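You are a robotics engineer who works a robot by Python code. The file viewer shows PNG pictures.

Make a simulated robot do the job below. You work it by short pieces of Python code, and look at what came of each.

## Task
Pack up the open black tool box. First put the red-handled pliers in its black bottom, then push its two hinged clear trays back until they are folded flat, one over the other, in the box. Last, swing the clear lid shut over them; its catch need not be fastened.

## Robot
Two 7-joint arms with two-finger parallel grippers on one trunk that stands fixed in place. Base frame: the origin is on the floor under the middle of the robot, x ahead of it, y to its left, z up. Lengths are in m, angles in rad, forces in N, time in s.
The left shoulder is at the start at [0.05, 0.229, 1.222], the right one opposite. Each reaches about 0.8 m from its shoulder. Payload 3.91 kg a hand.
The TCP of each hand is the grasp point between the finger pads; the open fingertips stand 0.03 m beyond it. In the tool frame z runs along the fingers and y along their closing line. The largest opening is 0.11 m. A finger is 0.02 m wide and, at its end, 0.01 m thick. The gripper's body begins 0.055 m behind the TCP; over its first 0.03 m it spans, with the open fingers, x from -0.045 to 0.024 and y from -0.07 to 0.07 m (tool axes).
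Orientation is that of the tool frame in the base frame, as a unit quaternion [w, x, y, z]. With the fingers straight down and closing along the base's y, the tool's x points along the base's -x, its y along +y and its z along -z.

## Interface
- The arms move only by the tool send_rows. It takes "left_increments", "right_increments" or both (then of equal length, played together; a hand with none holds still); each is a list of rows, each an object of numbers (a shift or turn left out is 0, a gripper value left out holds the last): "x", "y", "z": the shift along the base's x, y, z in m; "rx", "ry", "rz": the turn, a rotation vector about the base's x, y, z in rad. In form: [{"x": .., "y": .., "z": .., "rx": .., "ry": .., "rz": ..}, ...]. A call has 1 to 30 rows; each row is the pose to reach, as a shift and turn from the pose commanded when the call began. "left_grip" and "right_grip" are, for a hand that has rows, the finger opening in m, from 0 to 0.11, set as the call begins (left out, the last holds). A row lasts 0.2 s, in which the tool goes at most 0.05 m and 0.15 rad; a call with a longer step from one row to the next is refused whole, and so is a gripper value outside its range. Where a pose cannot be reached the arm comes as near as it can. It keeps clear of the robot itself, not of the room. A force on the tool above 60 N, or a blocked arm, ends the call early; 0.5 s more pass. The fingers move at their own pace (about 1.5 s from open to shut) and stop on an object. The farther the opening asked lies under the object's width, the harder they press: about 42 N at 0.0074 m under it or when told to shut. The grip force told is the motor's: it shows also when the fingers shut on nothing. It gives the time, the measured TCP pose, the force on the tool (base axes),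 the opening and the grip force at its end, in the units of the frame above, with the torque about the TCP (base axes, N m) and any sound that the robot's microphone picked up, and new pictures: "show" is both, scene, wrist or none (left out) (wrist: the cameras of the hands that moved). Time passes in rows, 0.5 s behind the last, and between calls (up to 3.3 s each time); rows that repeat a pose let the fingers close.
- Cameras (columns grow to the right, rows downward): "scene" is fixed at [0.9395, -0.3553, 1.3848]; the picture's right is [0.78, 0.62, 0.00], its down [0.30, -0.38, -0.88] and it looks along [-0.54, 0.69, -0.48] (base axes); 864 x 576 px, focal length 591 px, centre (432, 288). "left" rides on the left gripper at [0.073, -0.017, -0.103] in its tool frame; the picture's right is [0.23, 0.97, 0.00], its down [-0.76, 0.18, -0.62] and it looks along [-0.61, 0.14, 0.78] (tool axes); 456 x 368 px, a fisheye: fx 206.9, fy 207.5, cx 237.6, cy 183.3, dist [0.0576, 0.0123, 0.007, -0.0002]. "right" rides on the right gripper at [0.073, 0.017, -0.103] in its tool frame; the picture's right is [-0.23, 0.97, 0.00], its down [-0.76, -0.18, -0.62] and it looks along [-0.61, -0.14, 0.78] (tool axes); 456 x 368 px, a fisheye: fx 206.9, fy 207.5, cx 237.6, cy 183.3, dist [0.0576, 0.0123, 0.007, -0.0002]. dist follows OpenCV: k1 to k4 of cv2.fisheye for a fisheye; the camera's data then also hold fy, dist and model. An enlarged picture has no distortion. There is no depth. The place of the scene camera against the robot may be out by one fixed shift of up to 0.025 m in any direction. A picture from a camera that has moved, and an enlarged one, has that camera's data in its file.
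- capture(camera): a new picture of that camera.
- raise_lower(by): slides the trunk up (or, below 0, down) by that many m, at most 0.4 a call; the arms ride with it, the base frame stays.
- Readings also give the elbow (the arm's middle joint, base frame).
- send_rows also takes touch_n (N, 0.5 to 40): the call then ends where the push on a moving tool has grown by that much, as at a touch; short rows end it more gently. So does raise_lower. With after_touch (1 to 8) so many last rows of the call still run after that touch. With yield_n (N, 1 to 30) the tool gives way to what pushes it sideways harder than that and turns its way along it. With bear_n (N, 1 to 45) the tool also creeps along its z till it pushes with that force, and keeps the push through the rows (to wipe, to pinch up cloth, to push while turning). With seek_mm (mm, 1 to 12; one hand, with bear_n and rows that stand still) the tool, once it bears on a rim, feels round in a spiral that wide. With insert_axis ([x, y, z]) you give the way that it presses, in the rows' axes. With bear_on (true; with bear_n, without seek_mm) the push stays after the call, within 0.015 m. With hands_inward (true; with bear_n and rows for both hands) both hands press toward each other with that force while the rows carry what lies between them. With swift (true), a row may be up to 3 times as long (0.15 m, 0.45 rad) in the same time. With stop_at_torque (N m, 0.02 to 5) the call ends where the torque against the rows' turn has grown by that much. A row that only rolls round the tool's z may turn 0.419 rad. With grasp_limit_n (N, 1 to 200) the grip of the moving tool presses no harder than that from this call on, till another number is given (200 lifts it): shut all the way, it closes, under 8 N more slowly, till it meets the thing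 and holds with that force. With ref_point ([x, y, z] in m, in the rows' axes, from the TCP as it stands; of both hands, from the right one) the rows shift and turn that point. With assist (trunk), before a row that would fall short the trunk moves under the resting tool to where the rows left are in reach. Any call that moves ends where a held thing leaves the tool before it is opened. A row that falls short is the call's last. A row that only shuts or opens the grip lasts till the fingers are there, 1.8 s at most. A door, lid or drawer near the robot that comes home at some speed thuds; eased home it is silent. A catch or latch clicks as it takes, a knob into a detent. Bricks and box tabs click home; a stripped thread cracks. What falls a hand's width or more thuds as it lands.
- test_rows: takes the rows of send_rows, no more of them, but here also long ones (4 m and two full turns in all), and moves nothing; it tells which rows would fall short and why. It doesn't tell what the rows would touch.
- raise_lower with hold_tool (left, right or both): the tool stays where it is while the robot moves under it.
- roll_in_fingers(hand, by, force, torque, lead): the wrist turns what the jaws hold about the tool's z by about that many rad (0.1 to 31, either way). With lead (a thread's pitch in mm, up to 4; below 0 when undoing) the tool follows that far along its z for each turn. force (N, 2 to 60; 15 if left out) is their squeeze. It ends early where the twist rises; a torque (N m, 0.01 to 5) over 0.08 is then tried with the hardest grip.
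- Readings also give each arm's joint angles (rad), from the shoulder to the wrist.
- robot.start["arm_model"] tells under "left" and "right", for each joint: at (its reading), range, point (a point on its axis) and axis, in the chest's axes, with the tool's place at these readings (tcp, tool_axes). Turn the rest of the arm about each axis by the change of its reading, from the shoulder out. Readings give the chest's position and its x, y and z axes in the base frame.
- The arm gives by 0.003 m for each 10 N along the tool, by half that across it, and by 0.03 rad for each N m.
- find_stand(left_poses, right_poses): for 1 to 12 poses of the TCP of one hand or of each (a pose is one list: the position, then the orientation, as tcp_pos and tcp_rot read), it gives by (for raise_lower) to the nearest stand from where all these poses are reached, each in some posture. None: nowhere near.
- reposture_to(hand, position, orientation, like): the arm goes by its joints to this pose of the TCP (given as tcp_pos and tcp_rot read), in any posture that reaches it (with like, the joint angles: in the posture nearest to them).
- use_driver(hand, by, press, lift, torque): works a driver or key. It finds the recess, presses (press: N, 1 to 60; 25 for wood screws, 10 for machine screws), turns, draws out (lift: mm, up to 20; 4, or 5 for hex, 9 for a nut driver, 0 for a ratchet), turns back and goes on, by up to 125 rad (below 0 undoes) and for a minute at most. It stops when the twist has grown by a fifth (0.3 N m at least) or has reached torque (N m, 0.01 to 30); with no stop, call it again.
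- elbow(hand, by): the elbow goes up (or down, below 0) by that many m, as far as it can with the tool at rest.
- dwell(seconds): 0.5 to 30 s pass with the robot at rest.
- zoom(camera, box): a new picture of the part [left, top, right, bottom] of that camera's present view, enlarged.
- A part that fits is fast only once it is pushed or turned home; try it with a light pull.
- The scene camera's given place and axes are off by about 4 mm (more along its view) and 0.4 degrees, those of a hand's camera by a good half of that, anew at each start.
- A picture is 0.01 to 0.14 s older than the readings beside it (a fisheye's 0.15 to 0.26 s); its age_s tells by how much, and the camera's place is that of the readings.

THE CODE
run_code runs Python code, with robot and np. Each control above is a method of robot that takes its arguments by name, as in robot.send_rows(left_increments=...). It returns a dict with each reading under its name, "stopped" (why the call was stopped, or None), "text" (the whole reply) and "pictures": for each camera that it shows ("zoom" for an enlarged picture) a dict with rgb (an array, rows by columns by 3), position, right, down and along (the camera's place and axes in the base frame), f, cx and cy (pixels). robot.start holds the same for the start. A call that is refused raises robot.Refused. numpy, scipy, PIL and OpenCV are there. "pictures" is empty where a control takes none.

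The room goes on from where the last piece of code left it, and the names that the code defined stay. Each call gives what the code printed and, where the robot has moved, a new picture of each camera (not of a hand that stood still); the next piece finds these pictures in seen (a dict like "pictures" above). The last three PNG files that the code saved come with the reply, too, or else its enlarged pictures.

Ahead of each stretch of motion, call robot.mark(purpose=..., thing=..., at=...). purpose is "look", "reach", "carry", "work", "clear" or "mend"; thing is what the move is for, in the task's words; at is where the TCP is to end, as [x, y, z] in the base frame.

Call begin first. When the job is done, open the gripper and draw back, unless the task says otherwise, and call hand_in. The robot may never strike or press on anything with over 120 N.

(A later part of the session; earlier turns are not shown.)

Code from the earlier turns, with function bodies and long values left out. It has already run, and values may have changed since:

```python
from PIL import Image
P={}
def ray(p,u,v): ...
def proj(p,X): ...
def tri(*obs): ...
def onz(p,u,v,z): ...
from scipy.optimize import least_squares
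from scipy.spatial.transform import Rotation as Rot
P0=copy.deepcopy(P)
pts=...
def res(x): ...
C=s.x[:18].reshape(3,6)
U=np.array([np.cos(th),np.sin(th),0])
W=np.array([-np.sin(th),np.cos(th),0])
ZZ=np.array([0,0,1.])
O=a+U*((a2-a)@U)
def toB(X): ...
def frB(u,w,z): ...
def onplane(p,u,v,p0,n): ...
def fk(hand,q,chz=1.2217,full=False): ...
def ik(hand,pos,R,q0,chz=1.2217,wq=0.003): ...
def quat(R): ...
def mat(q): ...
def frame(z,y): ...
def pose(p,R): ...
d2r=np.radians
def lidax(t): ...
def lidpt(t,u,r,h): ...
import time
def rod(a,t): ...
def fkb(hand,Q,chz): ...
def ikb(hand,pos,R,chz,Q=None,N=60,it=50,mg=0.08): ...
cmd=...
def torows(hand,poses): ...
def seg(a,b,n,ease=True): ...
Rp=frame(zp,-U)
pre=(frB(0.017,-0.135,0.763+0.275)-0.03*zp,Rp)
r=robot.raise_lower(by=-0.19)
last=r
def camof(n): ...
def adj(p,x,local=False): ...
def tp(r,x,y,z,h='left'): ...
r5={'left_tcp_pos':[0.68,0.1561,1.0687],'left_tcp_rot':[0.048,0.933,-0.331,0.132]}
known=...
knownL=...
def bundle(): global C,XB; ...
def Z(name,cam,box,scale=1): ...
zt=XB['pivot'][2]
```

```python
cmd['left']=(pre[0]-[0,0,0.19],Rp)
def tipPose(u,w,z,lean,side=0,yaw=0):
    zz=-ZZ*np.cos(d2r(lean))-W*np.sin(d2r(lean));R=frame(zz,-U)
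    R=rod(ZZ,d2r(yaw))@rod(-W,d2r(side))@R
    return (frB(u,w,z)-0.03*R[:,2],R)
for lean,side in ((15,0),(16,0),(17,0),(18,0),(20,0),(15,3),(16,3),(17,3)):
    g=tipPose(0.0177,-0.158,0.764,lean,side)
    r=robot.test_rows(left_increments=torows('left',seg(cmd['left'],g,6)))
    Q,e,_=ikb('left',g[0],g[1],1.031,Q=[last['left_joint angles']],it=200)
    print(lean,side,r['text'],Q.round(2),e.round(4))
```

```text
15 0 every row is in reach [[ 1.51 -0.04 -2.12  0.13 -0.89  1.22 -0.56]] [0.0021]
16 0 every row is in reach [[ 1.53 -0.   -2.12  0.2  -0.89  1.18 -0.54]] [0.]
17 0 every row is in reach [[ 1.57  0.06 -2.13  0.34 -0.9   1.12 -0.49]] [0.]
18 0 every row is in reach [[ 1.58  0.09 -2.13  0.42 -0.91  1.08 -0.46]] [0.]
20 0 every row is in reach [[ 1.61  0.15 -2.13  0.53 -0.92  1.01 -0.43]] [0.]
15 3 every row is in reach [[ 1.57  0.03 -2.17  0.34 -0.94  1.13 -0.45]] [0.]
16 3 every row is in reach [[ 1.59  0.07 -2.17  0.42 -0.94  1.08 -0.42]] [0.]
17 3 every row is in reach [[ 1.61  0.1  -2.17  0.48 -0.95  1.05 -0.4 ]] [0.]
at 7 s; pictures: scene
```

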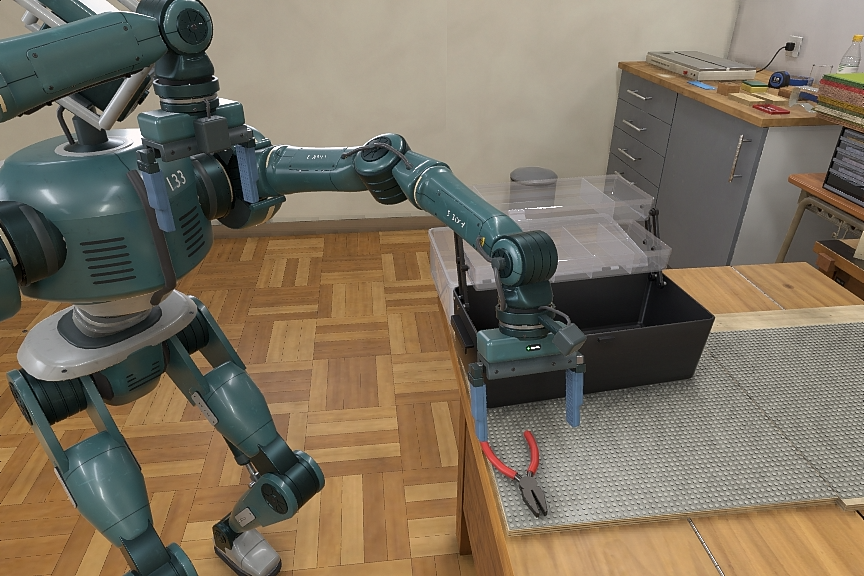

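```python
def brief(r,h='left'):
    R=mat(r[h+'_tcp_rot']);p=np.array(r[h+'_tcp_pos'])
    print('t',r['time'],'stopped',r['stopped'],'| tip',toB(p+0.03*R[:,2]),'F',r[h+'_contact_force'],'T',r[h+'_wrist_torque'],'gap',r[h+'_finger_gap'],'gf',r[h+'_gripper_force'])
    print('   q',r[h+'_joint angles'],'elbow',r[h+'_elbow'],'chest',r['chest position'])
    for l in r['text'].split('\n'):
        if not l.startswith(('left_','right_','time','trunk travel','chest')): print('   >>',l)
def go(poses,h='left',grip=None,**kw):
    global last
    a={h+'_increments':torows(h,poses)}
    if grip is not None: a[h+'_grip']=grip
    r=robot.send_rows(**a,**kw);last=r
    cmd[h]=poses[-1] if not r['stopped'] else (np.array(r[h+'_tcp_pos']),mat(r[h+'_tcp_rot']))
    brief(r,h);return r
def mark(p,t,at): robot.mark(purpose=p,thing=t,at=[float(a) for a in at])
g1=tipPose(0.0177,-0.158,0.772,16,2);g=tipPose(0.0177,-0.158,0.765,16,2)
mark('reach','red-handled pliers',g[0])
r=go(seg(cmd['left'],g1,6),grip=0.048)
Z('s11','scene',[470,420,590,530])
```

```text
t 9.2 stopped None | tip [ 0.0168 -0.1588  0.7698] F [-0.2, 0.0, -0.8] T [0.0, 0.02, -0.01] gap 0.0482 gf 0.0
   q [1.587, 0.052, -2.138, 0.363, -0.939, 1.126, -0.456] elbow [0.3606, 0.2288, 1.0216] chest [0.0004, 0.0008, 1.0309]
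   >> left joints allow a turn about the tool's z of: [2.443, -3.491]
at 9 s; pictures: scene, left, s11.png
```

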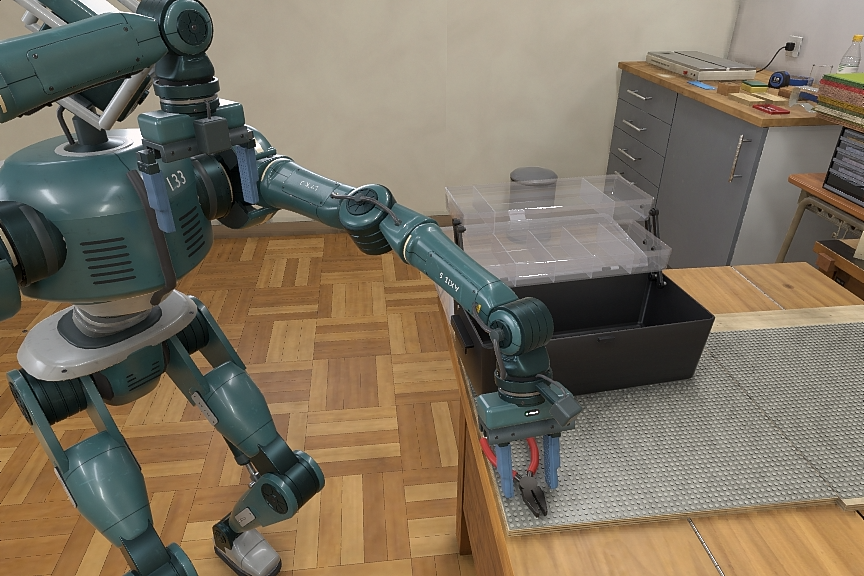

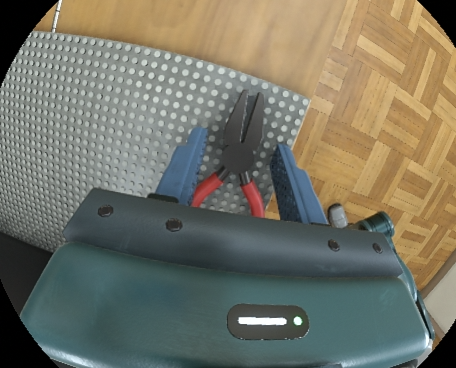

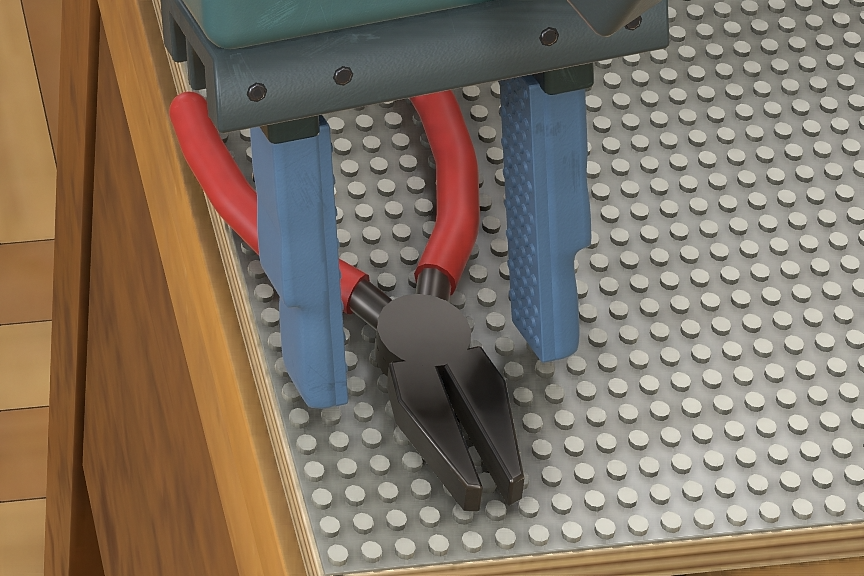

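```python
p0,R0=cmd['left']
r=go([(p0+0.0005*U-ZZ*d,R0) for d in (0.002,0.004,0.005,0.006,0.007,0.008)],touch_n=3)
Z('s12','scene',[470,420,590,530])
```

```text
t 10.6 stopped stopped in row 5 (left hand): the force on the tool changed by as much as was asked; the commanded pose now lies on the row's line, as far along as the tool got | tip [ 0.0169 -0.1579  0.7696] F [-0.4, 0.4, 0.6] T [0.01, 0.05, 0.0] gap 0.0482 gf 0.1
   q [1.58, 0.051, -2.136, 0.358, -0.939, 1.124, -0.459] elbow [0.3619, 0.2289, 1.0248] chest [0.0004, 0.0008, 1.0309]
   >> left joints allow a turn about the tool's z of: [2.443, -3.491]
   >> stopped in row 5 (left hand): the force on the tool changed by as much as was asked; the commanded pose now lies on the row's line, as far along as the tool got
at 11 s; pictures: scene, s12.png
```

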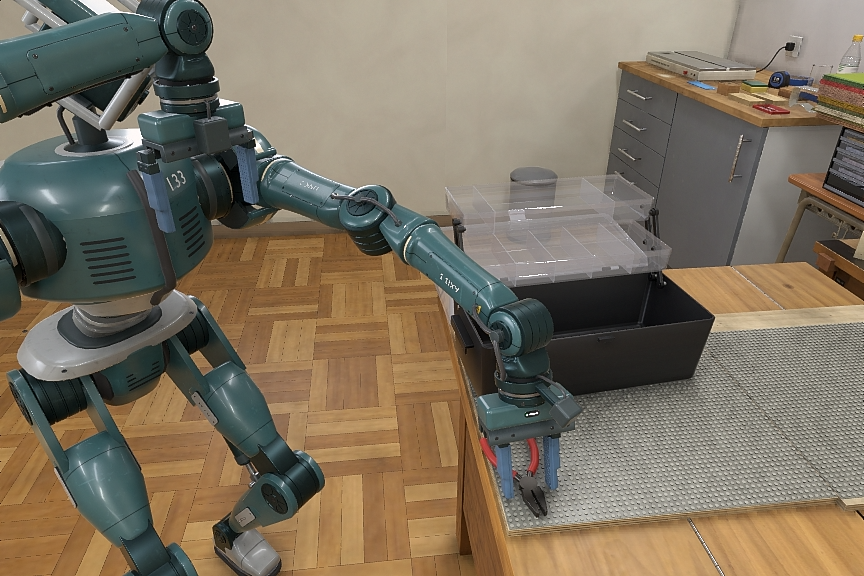

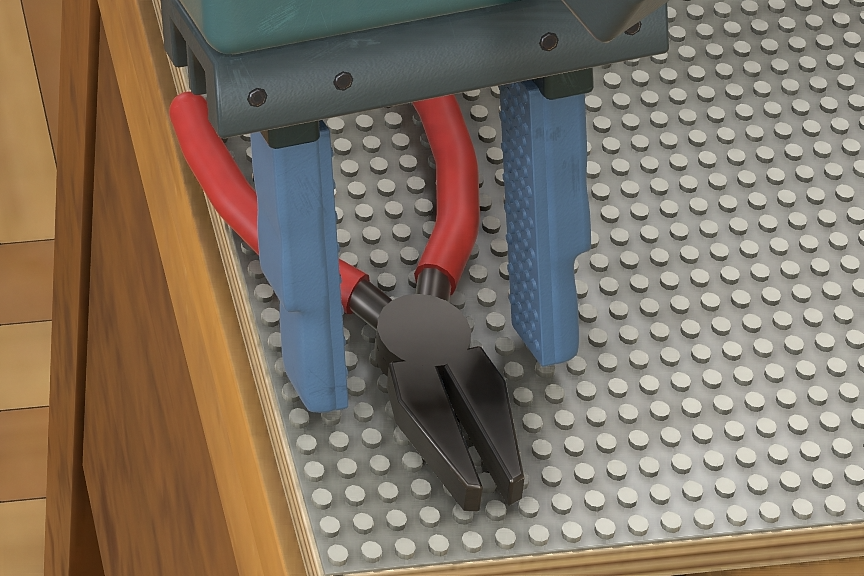

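```python
r=go([cmd['left']],grip=0.0)
gp=(np.array(r['left_tcp_pos']),mat(r['left_tcp_rot']))
Z('s13','scene',[470,420,590,530]);Z('n2','left',[170,70,310,225],2)
```

```text
t 11.3 stopped None | tip [ 0.0169 -0.1579  0.7695] F [0.7, 0.2, -1.4] T [-0.03, -0.02, 0.01] gap 0.0233 gf 42.4
   q [1.58, 0.051, -2.136, 0.358, -0.939, 1.124, -0.459] elbow [0.3619, 0.2289, 1.0248] chest [0.0004, 0.0008, 1.0309]
   >> left joints allow a turn about the tool's z of: [2.443, -3.491]
at 11 s; pictures: scene, left, s13.png, n2.png
```

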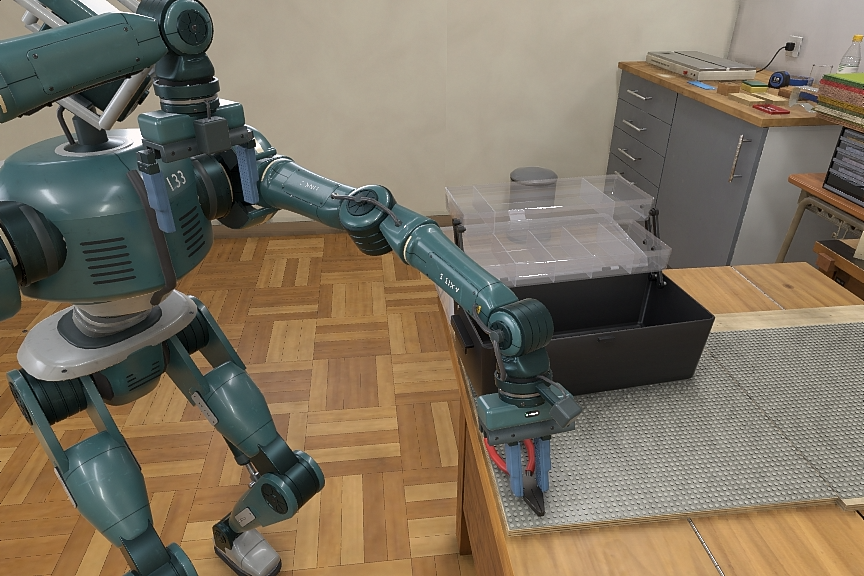

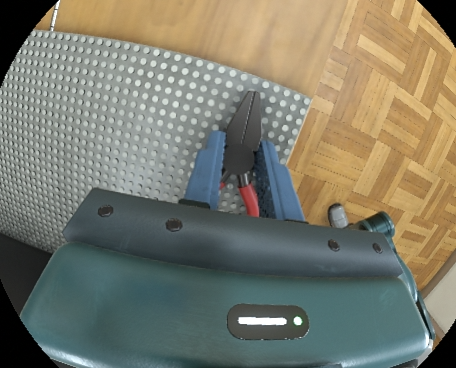

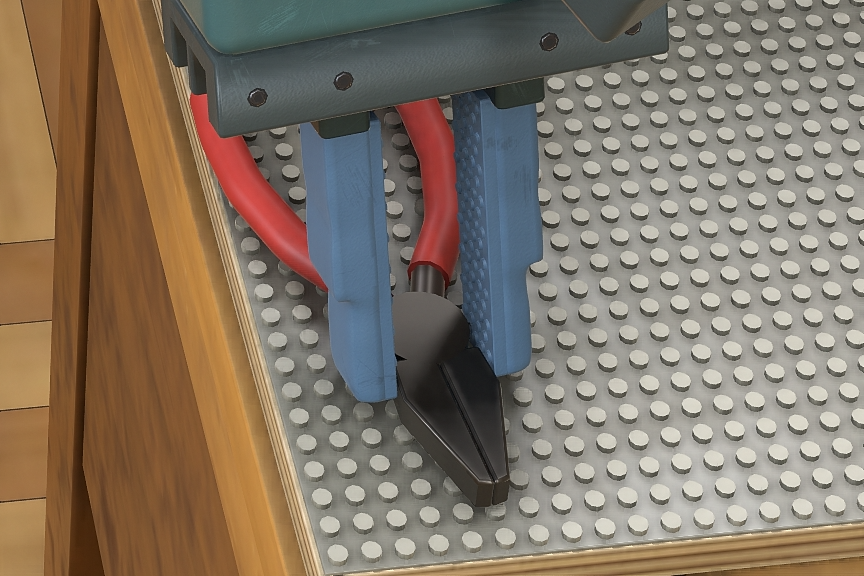

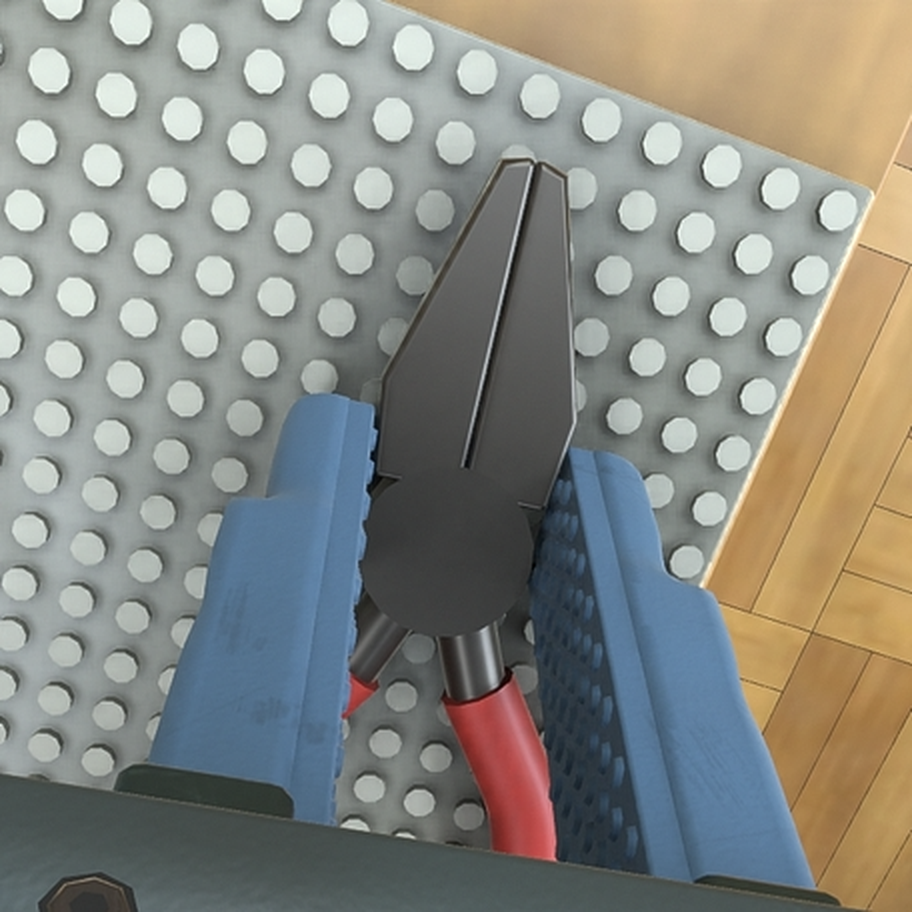

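```python
from scipy.optimize import minimize
BM=np.stack([U,W,ZZ],1)
def sdbox(X,lo,hi):
    c=(np.array(lo)+hi)/2;h=(np.array(hi)-lo)/2;q=np.abs(X-c)-h
    return np.linalg.norm(np.maximum(q,0),axis=-1)+np.minimum(q.max(-1),0)
def sdcap(X,a,b,r):
    a=np.array(a);b=np.array(b);t=np.clip((X-a)@(b-a)/((b-a)@(b-a)),0,1);return np.linalg.norm(X-a-t[...,None]*(b-a),axis=-1)-r
def sdwall(X):
    ins=np.clip((0.884-X[...,2])/0.119,0,1)*0.009+0.0015
    q=np.stack([np.abs(X[...,0]-0.187)-(0.187-ins),np.abs(X[...,1]-0.092)-(0.092-ins)],-1)
    d2=np.abs(np.linalg.norm(np.maximum(q,0),axis=-1)+np.minimum(q.max(-1),0))-0.002
    q=np.stack([d2,X[...,2]-0.884],-1);return np.linalg.norm(np.maximum(q,0),axis=-1)+np.minimum(q.max(-1),0)
def sdopen(X):
    return np.min([sdwall(X),sdbox(X,[0.018,0.112,0.912],[0.355,0.247,0.954]),sdbox(X,[0.018,0.186,0.97],[0.355,0.322,1.012]),sdcap(X,[0.013,0.136,0.872],[0.013,0.192,0.985],0.009),sdcap(X,[0.013,0.164,0.872],[0.013,0.22,0.985],0.009)],0)
def boxpts(lo,hi,d=0.008):
    g=[np.linspace(l,h,max(2,int(np.ceil((h-l)/d))+1)) for l,h in zip(lo,hi)]
    G=np.stack(np.meshgrid(*g,indexing='ij'),-1).reshape(-1,3)
    return G[(np.isclose(G,lo)|np.isclose(G,hi)).sum(1)>=2]
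CR=np.array([[0.23,0.97,0],[-0.76,0.18,-0.62],[-0.61,0.14,0.78]])
def handpts(gap):
    parts={'rail':boxpts([-.024,-.055,-.075],[.024,.055,-.055]),'green':boxpts([-.024,-.052,-.103],[.024,.052,-.075]),'motor':boxpts([-.045,-.015,-.095],[-.024,.015,-.059]),
     'cam':boxpts([-.013,-.013,-.026],[.013,.013,0.001])@CR+[0.073,-0.017,-0.103],
     'flange':np.array([[0.035*np.cos(a),0.035*np.sin(a),z] for a in np.linspace(0,2*np.pi,20,endpoint=False) for z in (-0.11,-0.125,-0.14,-0.155)]),
     'f1':np.r_[boxpts([-.01,gap/2,0],[.01,gap/2+0.01,0.03]),boxpts([-.01,gap/2,-0.055],[.01,gap/2+0.016,0])],'f2':np.r_[boxpts([-.01,-gap/2-0.01,0],[.01,-gap/2,0.03]),boxpts([-.01,-gap/2-0.016,-0.055],[.01,-gap/2,0])]}
    return parts
# pliers in the tool frame
pl=[(0.017,w,0.771) for w in np.linspace(-0.194,-0.15,6)]
for sg in (1,-1):
    for du,w in ((0.005,-0.14),(0.009,-0.13),(0.014,-0.12),(0.019,-0.11),(0.023,-0.10),(0.025,-0.09),(0.026,-0.08),(0.026,-0.07),(0.025,-0.058)): pl.append((0.017+sg*du,w,0.771))
PL=(np.array([frB(*a) for a in pl])-gp[0])@gp[1]
parts=handpts(0.0233);parts['pliers']=PL;parts['wrist']=np.array([[0,0,-0.19]])
lab=np.concatenate([[k]*len(v) for k,v in parts.items()]);HP=np.concatenate(list(parts.values()));rad=np.where(lab=='pliers',0.006,np.where(lab=='wrist',0.05,0))
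def clear(ps_,chz,sd=sdopen):
    p,R=ps_;X=(p+HP@R.T-O)@BM;d=sd(X)-rad
    wr=p-0.19*R[:,2];sh=np.array([0.05,0.229,chz]);A=wr+(sh-wr)*np.linspace(0.05,0.6,12)[:,None]
    return np.r_[d,sd((A-O)@BM)-0.042],np.linalg.norm(wr-sh)
def worst(ps_,chz,sd=sdopen):
    d,L=clear(ps_,chz,sd);l=np.r_[lab,['arm']*12];o={k:round(d[l==k].min()*1000) for k in dict.fromkeys(l)}
    return {str(k):v for k,v in sorted(o.items(),key=lambda a:a[1])[:5]},round(L,3)
for chz in (1.12,1.16,1.2):
  for yaw0 in (-30,0,30):
    def mk(x):
        p,R=tipPose(x[0],x[1],0.78,x[2]*100,x[3]*100,x[4]*100);zmin=(p+PL@R.T)[:,2].min();return (p+ZZ*(0.775-zmin),R)
    def f(x):
        d,L=clear(mk(x),chz);return 0.002*np.log(np.exp(-d/0.002).sum())+2*max(0,L-0.606)+0.1*(x[2]-0.16)**2+0.2*(x[3]-0.02)**2
    s_=minimize(f,[0.08,0.06,0.02,0.02,yaw0/100],method='Nelder-Mead',options=dict(maxfev=800,initial_simplex=np.array([0.08,0.06,0.02,0.02,yaw0/100])+np.r_[np.zeros((1,5)),np.diag([0.01,0.005,0.03,0.03,0.1])]))
    print(chz,yaw0,s_.x.round(3),worst(mk(s_.x),chz))
```

```text
1.12 -30 [ 0.096  0.065 -0.082  0.02  -0.005] ({'pliers': 14, 'motor': 19, 'rail': 23, 'green': 23, 'arm': 28}, np.float64(0.567))
1.12 0 [ 0.096  0.065 -0.082  0.02  -0.005] ({'pliers': 14, 'motor': 19, 'rail': 23, 'green': 23, 'arm': 28}, np.float64(0.567))
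1.12 30 [0.103 0.059 0.034 0.079 0.204] ({'pliers': 8, 'motor': 9, 'green': 12, 'rail': 13, 'flange': 17}, np.float64(0.538))
1.16 -30 [ 0.103  0.065 -0.082  0.02  -0.005] ({'pliers': 14, 'motor': 19, 'rail': 23, 'green': 23, 'arm': 30}, np.float64(0.581))
1.16 0 [ 0.1    0.065 -0.082  0.02  -0.005] ({'pliers': 14, 'motor': 19, 'rail': 23, 'green': 23, 'arm': 31}, np.float64(0.579))
1.16 30 [ 0.1    0.065 -0.082  0.02  -0.005] ({'pliers': 14, 'motor': 19, 'rail': 23, 'green': 23, 'arm': 31}, np.float64(0.579))
1.2 -30 [ 0.104  0.065 -0.082  0.02  -0.005] ({'pliers': 14, 'motor': 19, 'rail': 23, 'green': 23, 'flange': 32}, np.float64(0.594))
1.2 0 [ 0.121  0.065 -0.082  0.02  -0.005] ({'pliers': 14, 'motor': 19, 'rail': 23, 'green': 23, 'flange': 32}, np.float64(0.606))
1.2 30 [ 0.116  0.065 -0.082  0.02  -0.005] ({'pliers': 14, 'motor': 19, 'rail': 23, 'green': 23, 'flange': 32}, np.float64(0.603))
at 11 s; pictures: none, as the robot has not moved
```

```python
from scipy.interpolate import BSpline
chz=1.19
xe=np.array([0.09,0.059,0.784,3,2,0.]);xs=np.array([0.017,-0.158,0.93,16,2,0.])
print(worst(tipPose(*xe),chz),(tipPose(*xe)[0]+PL@tipPose(*xe)[1].T)[:,2].min()-0.005)
def spl(cp,s):
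    n=len(cp);k=3;t=np.r_[[0]*k,np.linspace(0,1,n-k+1),[1]*k];return BSpline(t,cp,k)(s)
sc=np.array([1,1,1,600,600,1000.])
sol={}
for nm,init in dict(pitch=[[0.06,-0.05,0.93,25,2,0],[0.09,0.02,0.905,25,2,0],[0.09,0.055,0.895,15,2,0],[0.09,0.055,0.86,0,2,0],[0.09,0.056,0.82,0,2,0]],
   yawp=[[0.06,-0.05,0.94,16,2,20],[0.12,0.03,0.92,14,2,55],[0.12,0.045,0.88,8,2,55],[0.11,0.05,0.86,0,2,15],[0.09,0.056,0.82,0,2,0]]).items():
    def cps(x): return np.r_[[xs],x.reshape(-1,6)*sc,[xe]]
    S=np.linspace(0.15,0.95,36)
    def f(x):
        cp=cps(x);D=[];pen=0
        for y in spl(cp,S):
            d,L=clear(tipPose(*y),chz);D.append(d);pen+=max(0,L-0.603)
        D=np.concatenate(D);c=cp/sc
        return 0.0015*np.log(np.exp(-D/0.0015).sum())+pen+0.15*(np.diff(c,axis=0)**2).sum()+0.1*(np.diff(c,2,axis=0)**2).sum()
    t0=time.time();s_=minimize(f,(np.array(init)/sc).ravel(),method='L-BFGS-B',options=dict(maxfun=1100))
    sol[nm]=cps(s_.x);print(nm,s_.fun,time.time()-t0)
    for y in spl(sol[nm],np.linspace(0,1,17)): print(y.round(3),worst(tipPose(*y),chz))
```

```text
({'motor': 5, 'pliers': 6, 'flange': 9, 'wrist': 15, 'arm': 16}, np.float64(0.559)) 0.7723681864719981
pitch 0.0012657853327666681 16.165220499038696
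[ 0.017 -0.158  0.93  16.     2.     0.   ] ({'pliers': 69, 'motor': 149, 'f1': 154, 'f2': 154, 'rail': 164}, np.float64(0.607))
[ 0.031 -0.109  0.924 22.008  1.35   1.55 ] ({'pliers': 26, 'f1': 105, 'f2': 105, 'motor': 110, 'rail': 122}, np.float64(0.559))
[ 0.044 -0.071  0.919 25.388  0.847  3.842] ({'pliers': 17, 'f2': 68, 'f1': 70, 'motor': 96, 'rail': 103}, np.float64(0.53))
[ 0.054 -0.043  0.916 26.888  0.452  6.612] ({'pliers': 15, 'f2': 42, 'f1': 45, 'motor': 75, 'rail': 92}, np.float64(0.512))
[ 6.4000e-02 -2.1000e-02  9.1300e-01  2.7258e+01  1.2400e-01  9.5980e+00] ({'pliers': 17, 'f2': 26, 'f1': 28, 'motor': 53, 'rail': 68}, np.float64(0.501))
[ 7.3000e-02 -2.0000e-03  9.1000e-01  2.7076e+01 -1.4800e-01  1.2570e+01] ({'pliers': 18, 'f1': 22, 'f2': 22, 'motor': 35, 'rail': 48}, np.float64(0.494))
[ 8.1000e-02  1.5000e-02  9.0700e-01  2.6230e+01 -2.7500e-01  1.5442e+01] ({'pliers': 15, 'motor': 21, 'f1': 23, 'f2': 27, 'rail': 31}, np.float64(0.489))
[ 0.088  0.029  0.903 24.434 -0.14  18.159] ({'motor': 12, 'pliers': 14, 'rail': 20, 'f1': 25, 'f2': 31}, np.float64(0.489))
[ 0.093  0.039  0.899 21.404  0.374 20.667] ({'motor': 11, 'pliers': 13, 'rail': 16, 'f1': 27, 'f2': 31}, np.float64(0.492))
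[ 0.097  0.047  0.893 17.007  1.328 22.865] ({'pliers': 9, 'motor': 11, 'rail': 15, 'f2': 28, 'f1': 29}, np.float64(0.501))
[ 0.1    0.052  0.887 11.715  2.554 24.454] ({'pliers': 10, 'motor': 11, 'rail': 13, 'f2': 28, 'f1': 31}, np.float64(0.515))
[ 0.101  0.055  0.878  6.154  3.83  25.085] ({'motor': 9, 'pliers': 9, 'rail': 11, 'green': 30, 'f2': 31}, np.float64(0.531))
[ 0.1    0.057  0.867  0.949  4.931 24.412] ({'motor': 10, 'pliers': 10, 'rail': 12, 'green': 26, 'f1': 34}, np.float64(0.548))
[ 0.099  0.058  0.854 -3.171  5.616 22.059] ({'pliers': 11, 'motor': 15, 'rail': 19, 'green': 24, 'f1': 32}, np.float64(0.561))
[ 0.097  0.059  0.836 -5.045  5.576 17.544] ({'pliers': 13, 'motor': 16, 'rail': 23, 'green': 27, 'f1': 32}, np.float64(0.567))
[ 0.093  0.059  0.813 -3.41   4.48  10.361] ({'pliers': 10, 'motor': 13, 'rail': 18, 'green': 28, 'flange': 28}, np.float64(0.565))
[0.09  0.059 0.784 3.    2.    0.   ] ({'motor': 5, 'pliers': 6, 'flange': 9, 'wrist': 15, 'arm': 16}, np.float64(0.559))
yawp -0.0026089355966790843 15.964045763015747
[ 0.017 -0.158  0.93  16.     2.     0.   ] ({'pliers': 69, 'motor': 149, 'f1': 154, 'f2': 154, 'rail': 164}, np.float64(0.607))
[ 0.054 -0.099  0.933 19.907  3.023 21.264] ({'pliers': 39, 'f2': 95, 'f1': 105, 'motor': 121, 'rail': 128}, np.float64(0.559))
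[ 0.081 -0.057  0.933 22.781  4.165 37.125] ({'pliers': 32, 'f2': 59, 'f1': 71, 'rail': 108, 'motor': 111}, np.float64(0.532))
[ 9.9000e-02 -2.7000e-02  9.3000e-01  2.4789e+01  5.4890e+00  4.8683e+01] ({'pliers': 26, 'f2': 44, 'f1': 50, 'rail': 80, 'motor': 89}, np.float64(0.519))
[ 1.1200e-01 -5.0000e-03  9.2500e-01  2.6096e+01  7.0540e+00  5.7040e+01] ({'pliers': 20, 'f1': 36, 'f2': 39, 'rail': 63, 'motor': 75}, np.float64(0.515))
[1.2100e-01 1.2000e-02 9.1900e-01 2.6803e+01 8.8910e+00 6.3094e+01] ({'pliers': 18, 'f1': 27, 'f2': 40, 'rail': 50, 'motor': 64}, np.float64(0.515))
[1.2700e-01 2.5000e-02 9.1100e-01 2.6751e+01 1.0908e+01 6.6941e+01] ({'f1': 20, 'pliers': 20, 'rail': 40, 'f2': 44, 'motor': 55}, np.float64(0.518))
[1.3100e-01 3.5000e-02 9.0300e-01 2.5715e+01 1.2984e+01 6.8472e+01] ({'f1': 18, 'pliers': 18, 'rail': 32, 'f2': 46, 'green': 48}, np.float64(0.524))
[1.3400e-01 4.2000e-02 8.9400e-01 2.3472e+01 1.4997e+01 6.7579e+01] ({'f1': 17, 'pliers': 18, 'rail': 26, 'green': 43, 'motor': 43}, np.float64(0.53))
[1.3400e-01 4.7000e-02 8.8500e-01 1.9867e+01 1.6792e+01 6.4208e+01] ({'pliers': 18, 'f1': 19, 'rail': 21, 'green': 38, 'motor': 39}, np.float64(0.538))
[1.3300e-01 5.0000e-02 8.7600e-01 1.5027e+01 1.8078e+01 5.8508e+01] ({'rail': 18, 'f1': 20, 'pliers': 20, 'green': 34, 'motor': 34}, np.float64(0.546))
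[ 0.131  0.053  0.867  9.15  18.529 50.68 ] ({'rail': 16, 'f1': 19, 'pliers': 19, 'motor': 30, 'green': 31}, np.float64(0.556))
[ 0.128  0.056  0.858  2.432 17.821 40.926] ({'rail': 17, 'pliers': 17, 'f1': 22, 'motor': 27, 'green': 29}, np.float64(0.566))
[ 0.123  0.06   0.849 -4.431 15.707 29.655] ({'pliers': 16, 'rail': 22, 'motor': 24, 'f1': 25, 'green': 30}, np.float64(0.577))
[ 0.116  0.063  0.835 -8.75  12.262 18.11 ] ({'rail': 18, 'pliers': 18, 'motor': 22, 'f1': 29, 'green': 33}, np.float64(0.581))
[ 0.106  0.063  0.815 -7.336  7.642  7.741] ({'pliers': 14, 'motor': 16, 'rail': 17, 'green': 28, 'flange': 35}, np.float64(0.574))
[0.09  0.059 0.784 3.    2.    0.   ] ({'motor': 5, 'pliers': 6, 'flange': 9, 'wrist': 15, 'arm': 16}, np.float64(0.559))
at 11 s; pictures: none, as the robot has not moved
```

```python
mark('carry','red-handled pliers',cmd['left'][0]+[0,0,0.16])
r=robot.raise_lower(by=0.16);last=r;brief(r)
cmd['left']=(np.array(r['left_tcp_pos']),mat(r['left_tcp_rot']))
Z('s14','scene',[460,300,640,460])
for X in (cmd['left'][0]+PL[[0,14,23]]@cmd['left'][1].T): print(proj('s14',X).round())
```

```text
t 13.9 stopped None | tip [ 0.0184 -0.1583  0.9277] F [-0.7, -0.5, -1.8] T [0.0, 0.0, 0.01] gap 0.0234 gf 42.3
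   q [1.574, 0.049, -2.121, 0.349, -0.955, 1.126, -0.461] elbow [0.3597, 0.2273, 1.1799] chest [0.0003, -0.0008, 1.1912]
[[447. 403.]]
[[362. 147.]]
[[231. 165.]]
at 14 s; pictures: scene, right, left, s14.png
```

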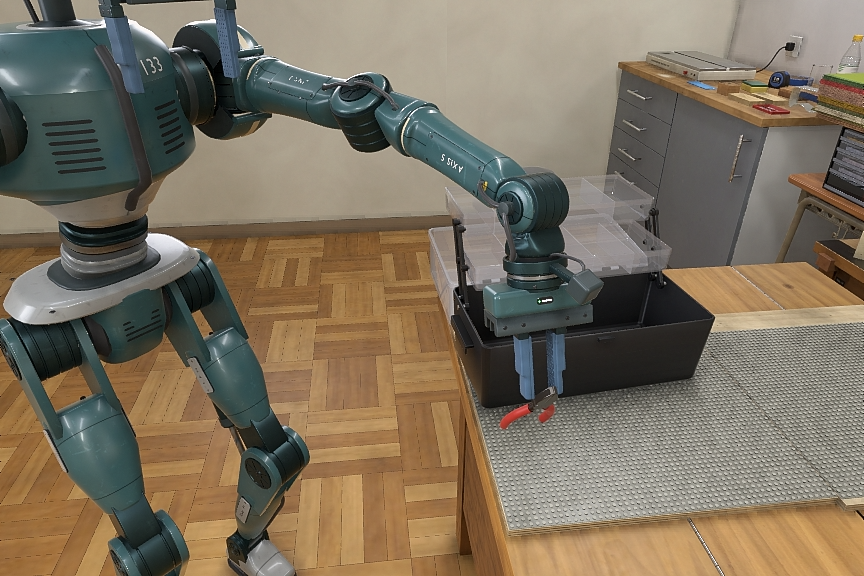

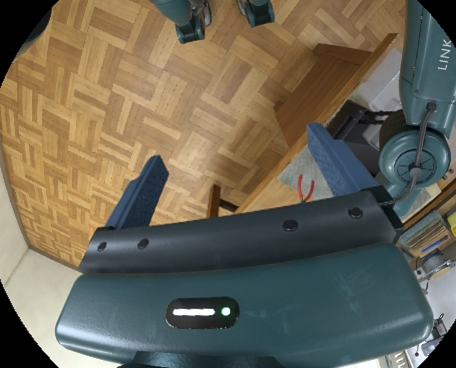

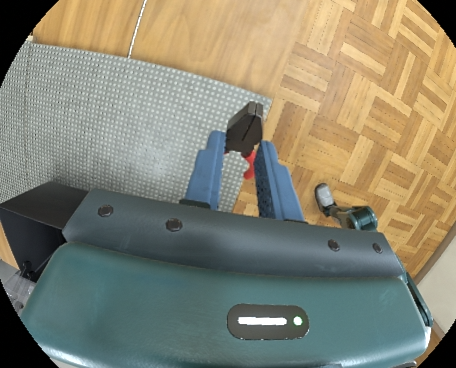

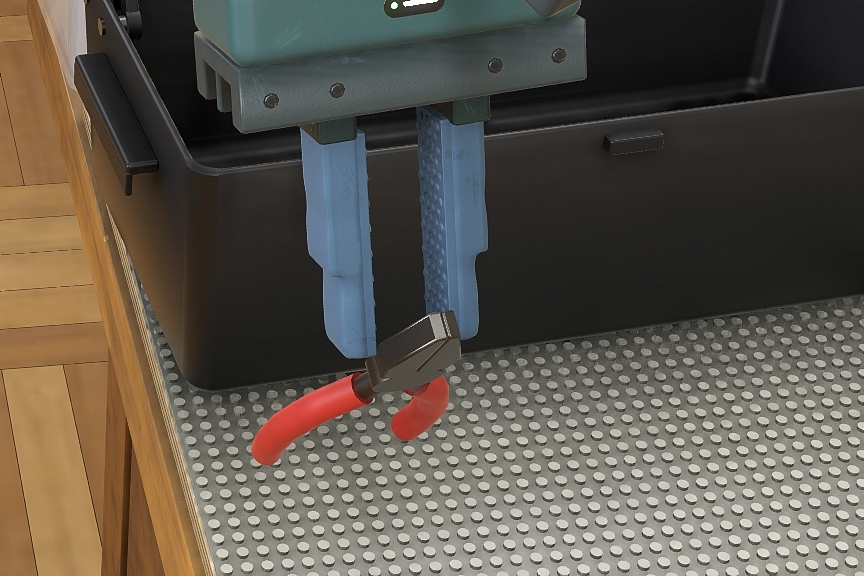

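```python
Z('s15','scene',[480,360,590,440]);Z('n3','left',[195,90,295,195],2);Z('r4','right',[275,160,335,215],2)
```

```text
at 14 s; pictures: s15.png, n3.png, r4.png
```

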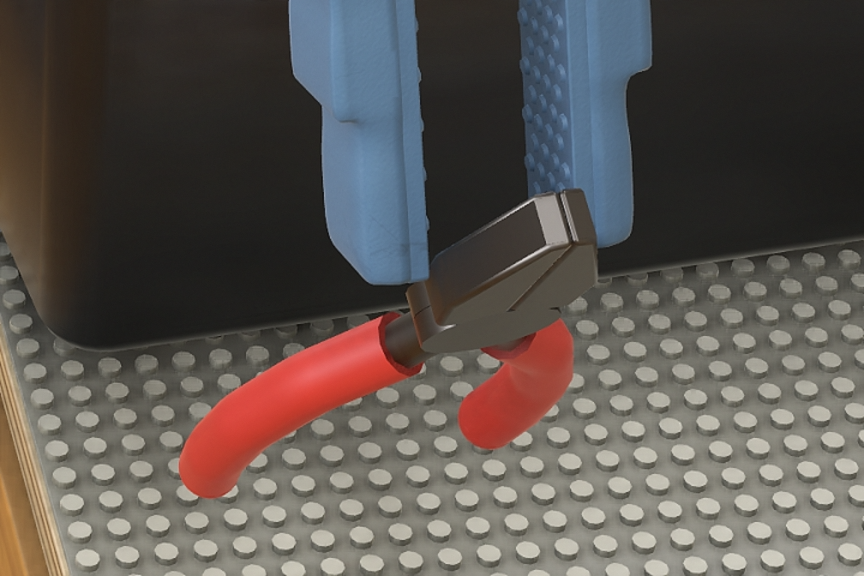

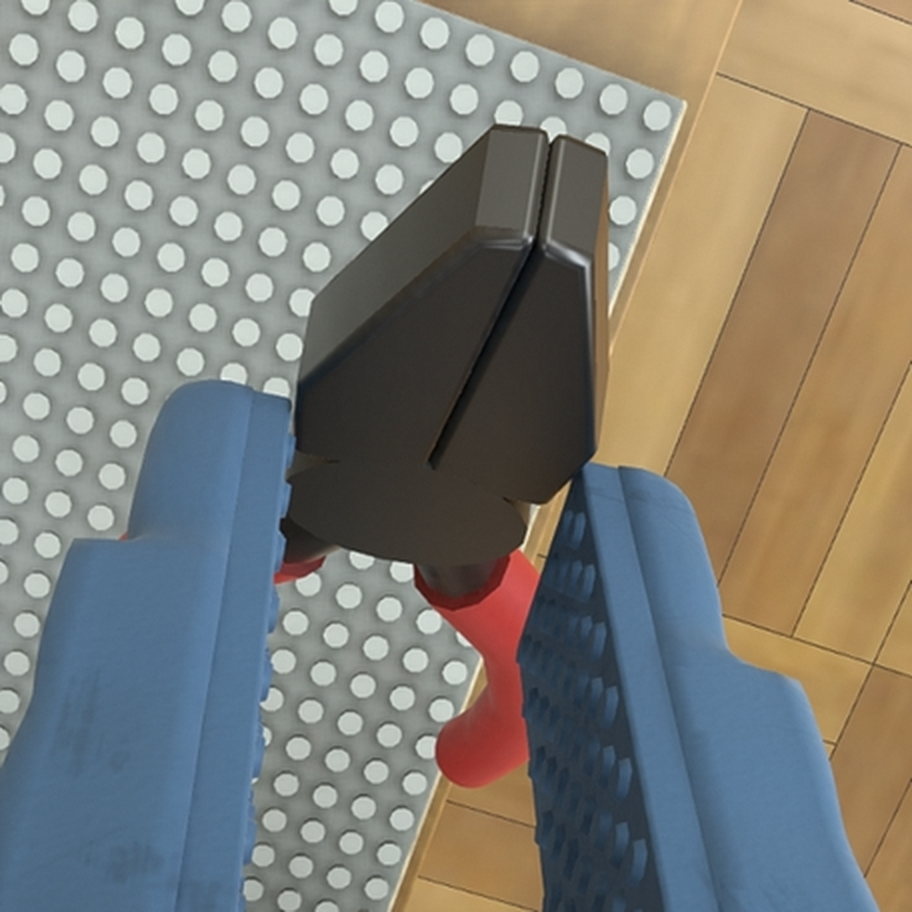

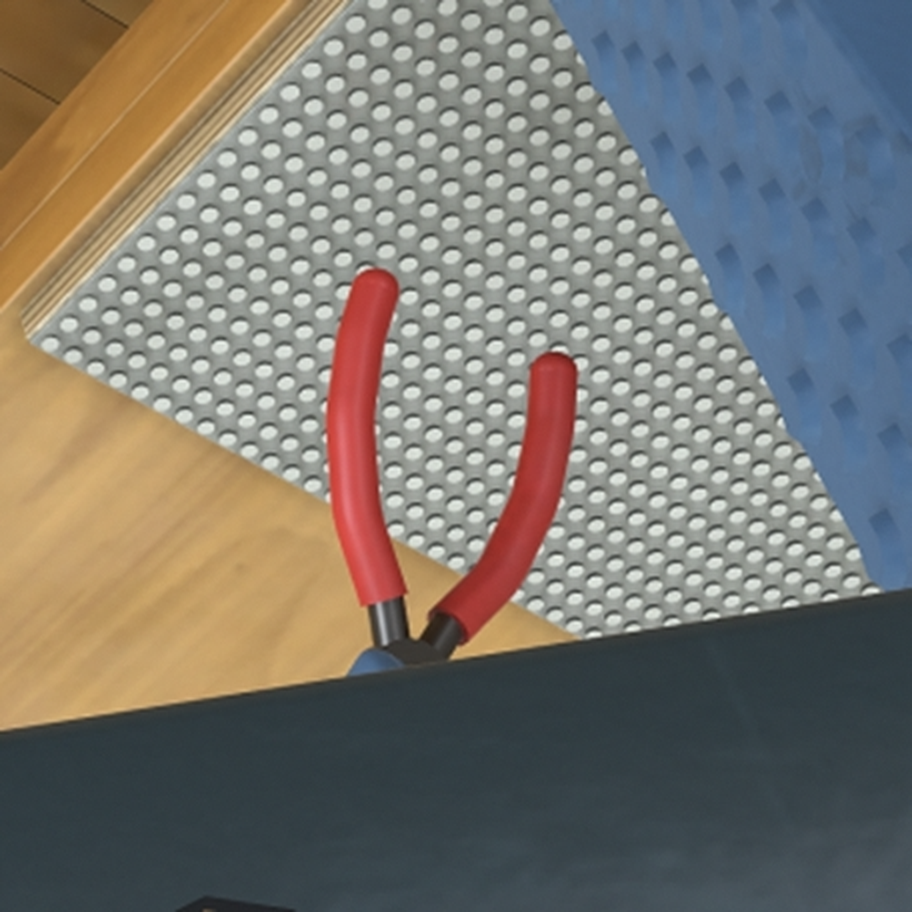

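```python
p0,R0=cmd['left']
for k,o in dict(hL=[('s15',208,468),('r4',187,146)],hR=[('s15',486,421),('r4',276,187)],tipTop=[('s15',557,193),('n3',269,119)],tipBot=[('s15',573,243),('n3',275,69)]).items():
    X,e=tri(*o);print(k,toB(X),e,'tool',((X-p0)@R0).round(4))
print(toB(p0+R0@[0.01,0,0.03]))
a=P['s14']['rgb'];Z('s16','scene',[460,300,640,460]);b=P['s16']['rgb']
for im in (a,b):
    m=(im[...,0]>150)&(im[...,1]<100)&(im[...,2]<100)&(im[...,0]>2*im[...,1].astype(int));m[:,:240]=0;print(np.argwhere(m).mean(0))
```

```text
hL [-0.0065 -0.1113  0.8402] [0.0011, 0.0011] tool [-0.069   0.0278  0.1003]
hR [ 0.0464 -0.112   0.8416] [0.0011, 0.0011] tool [-0.0684 -0.025   0.1009]
tipTop [ 0.017  -0.1854  0.9577] [0.0001, 0.0001] tool [0.0343 0.0004 0.0086]
tipBot [ 0.0173 -0.1916  0.953 ] [0.0001, 0.0001] tool [0.039  0.0002 0.0148]
[ 0.0183 -0.1679  0.9304]
[416.0535344  341.58058435]
[416.00865475 341.53697084]
at 14 s; pictures: s16.png
```

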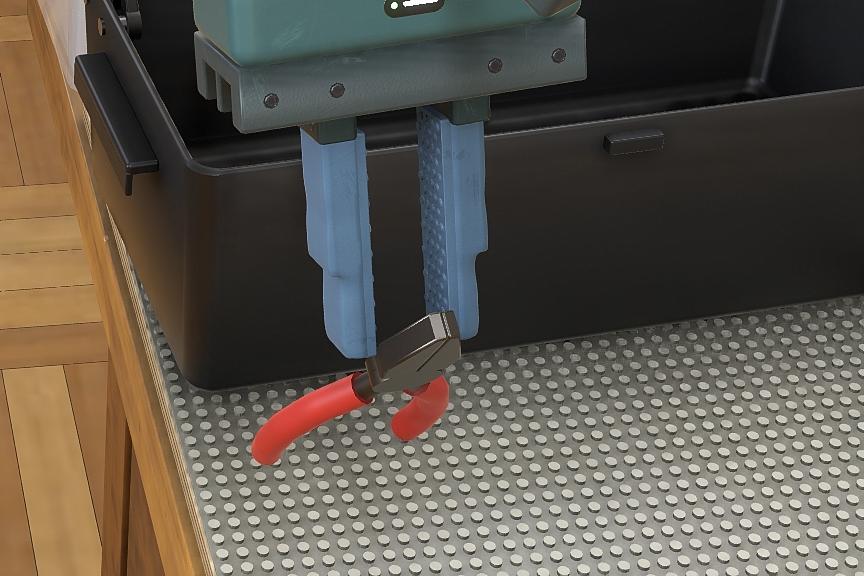

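```python
cpv=np.array([0.009,0,0.029])
def pivPose(u,w,z,lean,side,yaw):
    _,R=tipPose(0,0,0,lean,side,yaw);return (frB(u,w,z)-R@cpv,R)
PLs=np.array([(s_,0) for s_ in np.linspace(-0.028,0.017,6)]+[(w+0.167,sg*du) for sg in (1,-1) for du,w in ((0.005,-0.14),(0.009,-0.13),(0.014,-0.12),(0.019,-0.11),(0.023,-0.10),(0.026,-0.09),(0.027,-0.08),(0.027,-0.07),(0.0265,-0.060))])
def pliers(y,hang=57):
    p,R=pivPose(*y);c=p+R@cpv;ey=R[:,1];eh=np.cross(ey,ZZ);eh/=np.linalg.norm(eh);ed=np.cross(ey,eh)
    a=min(d2r(hang),np.arcsin(np.clip((c[2]-0.775)/0.107,-1,1)));ax=eh*np.cos(a)+ed*np.sin(a)
    return c+PLs[:,:1]*ax+PLs[:,1:]*ey,a,c+0.107*ax,eh
keep=lab!='pliers';lab,HP,rad=lab[keep],HP[keep],rad[keep]
xs=np.r_[toB(p0+R0@cpv),16,2,0.];xe=np.array([0.10,0.048,0.783,-1,0,8.])
print(toB(pliers(xs)[2]),np.degrees(Rot.from_matrix(pivPose(*xs)[1]@R0.T).magnitude()))
init=[[0.02,-0.15,0.99,15,2,0],[0.05,-0.06,1.01,5,0,10],[0.10,0.03,1.0,-5,0,20],[0.10,0.07,0.92,-15,0,20],[0.10,0.08,0.865,-20,0,20],[0.10,0.058,0.83,-10,0,12]]
def cps(x): return np.r_[[xs],x.reshape(-1,6)*sc,[xe]]
S=np.linspace(0.06,0.97,44)
def f(x):
    cp=cps(x);D=[];pen=0;Hp=None
    for y in spl(cp,S):
        d,L=clear(pivPose(*y),chz);X,a,H,eh=pliers(y);dp=sdopen((X-O)@BM)-0.006-(0.008 if y[2]>0.9 else 0)
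        D+=[d,dp];pen+=max(0,L-0.595)+2e-5*y[4]**2*(y[2]<0.88)
        if Hp is not None and y[2]<0.868:
            dH=(H-Hp)[:2];pen+=3*dH@dH+0.4*max(0,dH@eh[:2])*np.sin(a)**2
        Hp=H
    D=np.concatenate(D);c=cp/sc
    return 0.0015*np.log(np.exp(-D/0.0015).sum())+pen+0.15*(np.diff(c,axis=0)**2).sum()+0.1*(np.diff(c,2,axis=0)**2).sum()
s_=minimize(f,(np.array(init)/sc).ravel(),method='L-BFGS-B',options=dict(maxfun=1800))
CP=cps(s_.x)
for k in np.linspace(0,1,26):
    y=spl(CP,k);X,a,H,eh=pliers(y)
    print(round(k,2),y[:3].round(3),y[3:].round(),'ang',round(np.degrees(a)),'H',toB(H).round(3),'pl',round((sdopen((X-O)@BM).min()-0.006)*1000),worst(pivPose(*y),chz))
```

```text
[ 0.0214 -0.1084  0.8414] 0.06631563303682497
0.0 [ 0.018 -0.167  0.931] [16.  2.  0.] ang 57 H [ 0.021 -0.108  0.841] pl 105 ({'motor': 147, 'f1': 154, 'f2': 154, 'rail': 162, 'green': 173}, np.float64(0.608))
0.04 [ 0.021 -0.152  0.96 ] [15.  2.  1.] ang 57 H [ 0.024 -0.094  0.871] pl 88 ({'f1': 151, 'f2': 151, 'motor': 166, 'rail': 178, 'arm': 186}, np.float64(0.598))
0.08 [ 0.027 -0.133  0.98 ] [13.  2.  2.] ang 57 H [ 0.027 -0.075  0.891] pl 68 ({'f1': 146, 'f2': 146, 'motor': 180, 'rail': 189, 'arm': 191}, np.float64(0.591))
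0.12 [ 0.034 -0.112  0.993] [11.  1.  4.] ang 57 H [ 0.031 -0.054  0.903] pl 49 ({'f2': 139, 'f1': 140, 'motor': 189, 'arm': 193, 'rail': 195}, np.float64(0.585))
0.16 [ 0.042 -0.09   0.999] [8. 1. 7.] ang 57 H [ 0.037 -0.032  0.91 ] pl 32 ({'f2': 131, 'f1': 133, 'motor': 183, 'arm': 192, 'rail': 196}, np.float64(0.581))
0.2 [ 0.051 -0.068  1.002] [6. 0. 9.] ang 57 H [ 0.043 -0.01   0.913] pl 23 ({'f2': 124, 'f1': 126, 'motor': 174, 'rail': 183, 'arm': 189}, np.float64(0.578))
0.24 [ 0.06  -0.047  1.003] [ 4.  0. 11.] ang 57 H [0.049 0.01  0.913] pl 23 ({'f2': 119, 'f1': 121, 'motor': 166, 'rail': 172, 'arm': 185}, np.float64(0.576))
0.28 [ 0.069 -0.029  1.002] [ 1. -0. 13.] ang 57 H [0.056 0.028 0.912] pl 27 ({'f2': 116, 'f1': 117, 'motor': 158, 'rail': 161, 'green': 178}, np.float64(0.576))
0.32 [ 0.077 -0.012  0.998] [-1. -0. 15.] ang 57 H [0.062 0.044 0.908] pl 35 ({'f2': 109, 'f1': 113, 'rail': 150, 'motor': 150, 'green': 168}, np.float64(0.576))
0.36 [0.084 0.004 0.993] [-3. -1. 16.] ang 57 H [0.067 0.059 0.903] pl 37 ({'f2': 92, 'f1': 101, 'rail': 140, 'motor': 141, 'green': 158}, np.float64(0.577))
0.4 [0.09  0.017 0.985] [-5. -1. 17.] ang 57 H [0.072 0.073 0.895] pl 30 ({'f2': 77, 'f1': 86, 'rail': 128, 'motor': 131, 'green': 147}, np.float64(0.578))
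0.44 [0.094 0.029 0.974] [-7. -1. 18.] ang 57 H [0.075 0.084 0.885] pl 25 ({'f2': 62, 'f1': 72, 'rail': 116, 'motor': 120, 'green': 135}, np.float64(0.579))
0.48 [0.097 0.04  0.963] [-9. -1. 19.] ang 57 H [0.077 0.095 0.873] pl 22 ({'f2': 48, 'f1': 59, 'rail': 102, 'motor': 108, 'green': 122}, np.float64(0.58))
0.52 [0.098 0.049 0.95 ] [-11.  -1.  19.] ang 57 H [0.078 0.104 0.86 ] pl 23 ({'f2': 38, 'f1': 49, 'rail': 89, 'motor': 95, 'green': 109}, np.float64(0.582))
0.56 [0.099 0.056 0.936] [-12.  -1.  19.] ang 57 H [0.079 0.111 0.847] pl 25 ({'f2': 31, 'f1': 42, 'rail': 75, 'motor': 82, 'green': 95}, np.float64(0.583))
0.6 [0.099 0.063 0.923] [-14.  -0.  19.] ang 57 H [0.079 0.118 0.834] pl 28 ({'f2': 25, 'f1': 35, 'rail': 62, 'motor': 69, 'green': 82}, np.float64(0.585))
0.64 [0.099 0.068 0.911] [-15.  -0.  19.] ang 57 H [0.08  0.123 0.822] pl 31 ({'f2': 20, 'f1': 30, 'rail': 50, 'motor': 57, 'green': 70}, np.float64(0.587))
0.68 [0.099 0.071 0.9  ] [-16.  -0.  18.] ang 57 H [0.08  0.127 0.81 ] pl 34 ({'f2': 18, 'f1': 28, 'rail': 39, 'motor': 46, 'green': 59}, np.float64(0.589))
0.72 [0.099 0.073 0.889] [-17.   0.  18.] ang 57 H [0.081 0.129 0.8  ] pl 31 ({'f2': 19, 'rail': 29, 'f1': 29, 'motor': 36, 'green': 49}, np.float64(0.591))
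0.76 [0.099 0.074 0.879] [-17.   0.  17.] ang 57 H [0.082 0.129 0.789] pl 30 ({'f2': 21, 'rail': 22, 'motor': 27, 'f1': 31, 'green': 41}, np.float64(0.593))
0.8 [0.099 0.072 0.869] [-17.   0.  16.] ang 57 H [0.083 0.128 0.779] pl 32 ({'rail': 19, 'motor': 19, 'f2': 25, 'green': 35, 'f1': 36}, np.float64(0.594))
0.84 [0.099 0.068 0.859] [-16.   0.  15.] ang 52 H [0.083 0.132 0.775] pl 28 ({'motor': 14, 'rail': 22, 'green': 31, 'f2': 32, 'f1': 41}, np.float64(0.595))
0.88 [0.1   0.062 0.847] [-14.   0.  13.] ang 42 H [0.082 0.139 0.775] pl 21 ({'motor': 16, 'rail': 26, 'green': 31, 'f2': 39, 'f1': 41}, np.float64(0.595))
0.92 [0.1   0.057 0.832] [-11.   0.  11.] ang 32 H [0.082 0.146 0.775] pl 16 ({'motor': 17, 'rail': 29, 'green': 33, 'f1': 36, 'f2': 44}, np.float64(0.592))
0.96 [0.1   0.051 0.811] [-7.  0. 10.] ang 20 H [0.083 0.151 0.775] pl 11 ({'motor': 16, 'rail': 17, 'green': 31, 'flange': 34, 'f1': 34}, np.float64(0.588))
1.0 [0.1   0.048 0.783] [-1.  0.  8.] ang 4 H [0.085 0.154 0.775] pl 3 ({'motor': 11, 'rail': 19, 'arm': 20, 'green': 21, 'flange': 23}, np.float64(0.582))
at 14 s; pictures: none, as the robot has not moved
```

```python
def resample(fn,s0,s1,n,wrot=0.12,ramp=0.3):
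    ss=np.linspace(s0,s1,200);PP=[fn(s) for s in ss]
    d=np.r_[0,np.cumsum([np.hypot(np.linalg.norm(a[0]-b[0]),wrot*Rot.from_matrix(a[1]@b[1].T).magnitude()) for a,b in zip(PP[1:],PP[:-1])])]
    t=np.linspace(0,1,401);v=np.minimum(1,np.minimum(t,1-t)/ramp+0.05);c=np.cumsum(v);c=(c-c[0])/(c[-1]-c[0])
    return [fn(np.interp(np.interp(k/n,t,c)*d[-1],d,ss)) for k in range(1,n+1)]
def steps(ps_,h='left'):
    a=[cmd[h]]+ps_;return round(max(np.linalg.norm(x[0]-y[0]) for x,y in zip(a[1:],a[:-1])),3),round(max(Rot.from_matrix(x[1]@y[1].T).magnitude() for x,y in zip(a[1:],a[:-1])),3)
path=resample(lambda s:pivPose(*spl(CP,s)),0,0.74,17)
tr=robot.test_rows(left_increments=torows('left',path))['text'];print(steps(path),tr)
if tr.startswith('every'):
    mark('carry','red-handled pliers',pivPose(*xe)[0])
    r=go(path)
    Z('s17','scene',[420,150,680,410])
```

```text
(np.float64(0.027), 0.072) every row is in reach
t 17.7 stopped None | tip [0.096 0.083 0.888] F [-0.3, -0.8, -1.5] T [-0.01, -0.05, 0.02] gap 0.0234 gf 42.2
   q [1.585, 0.438, -2.15, 0.654, -1.164, 1.534, -0.225] elbow [0.3385, 0.3432, 1.1841] chest [0.0001, -0.0007, 1.191]
   >> left joints allow a turn about the tool's z of: [2.793, -3.316]
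at 18 s; pictures: scene, left, s17.png
```

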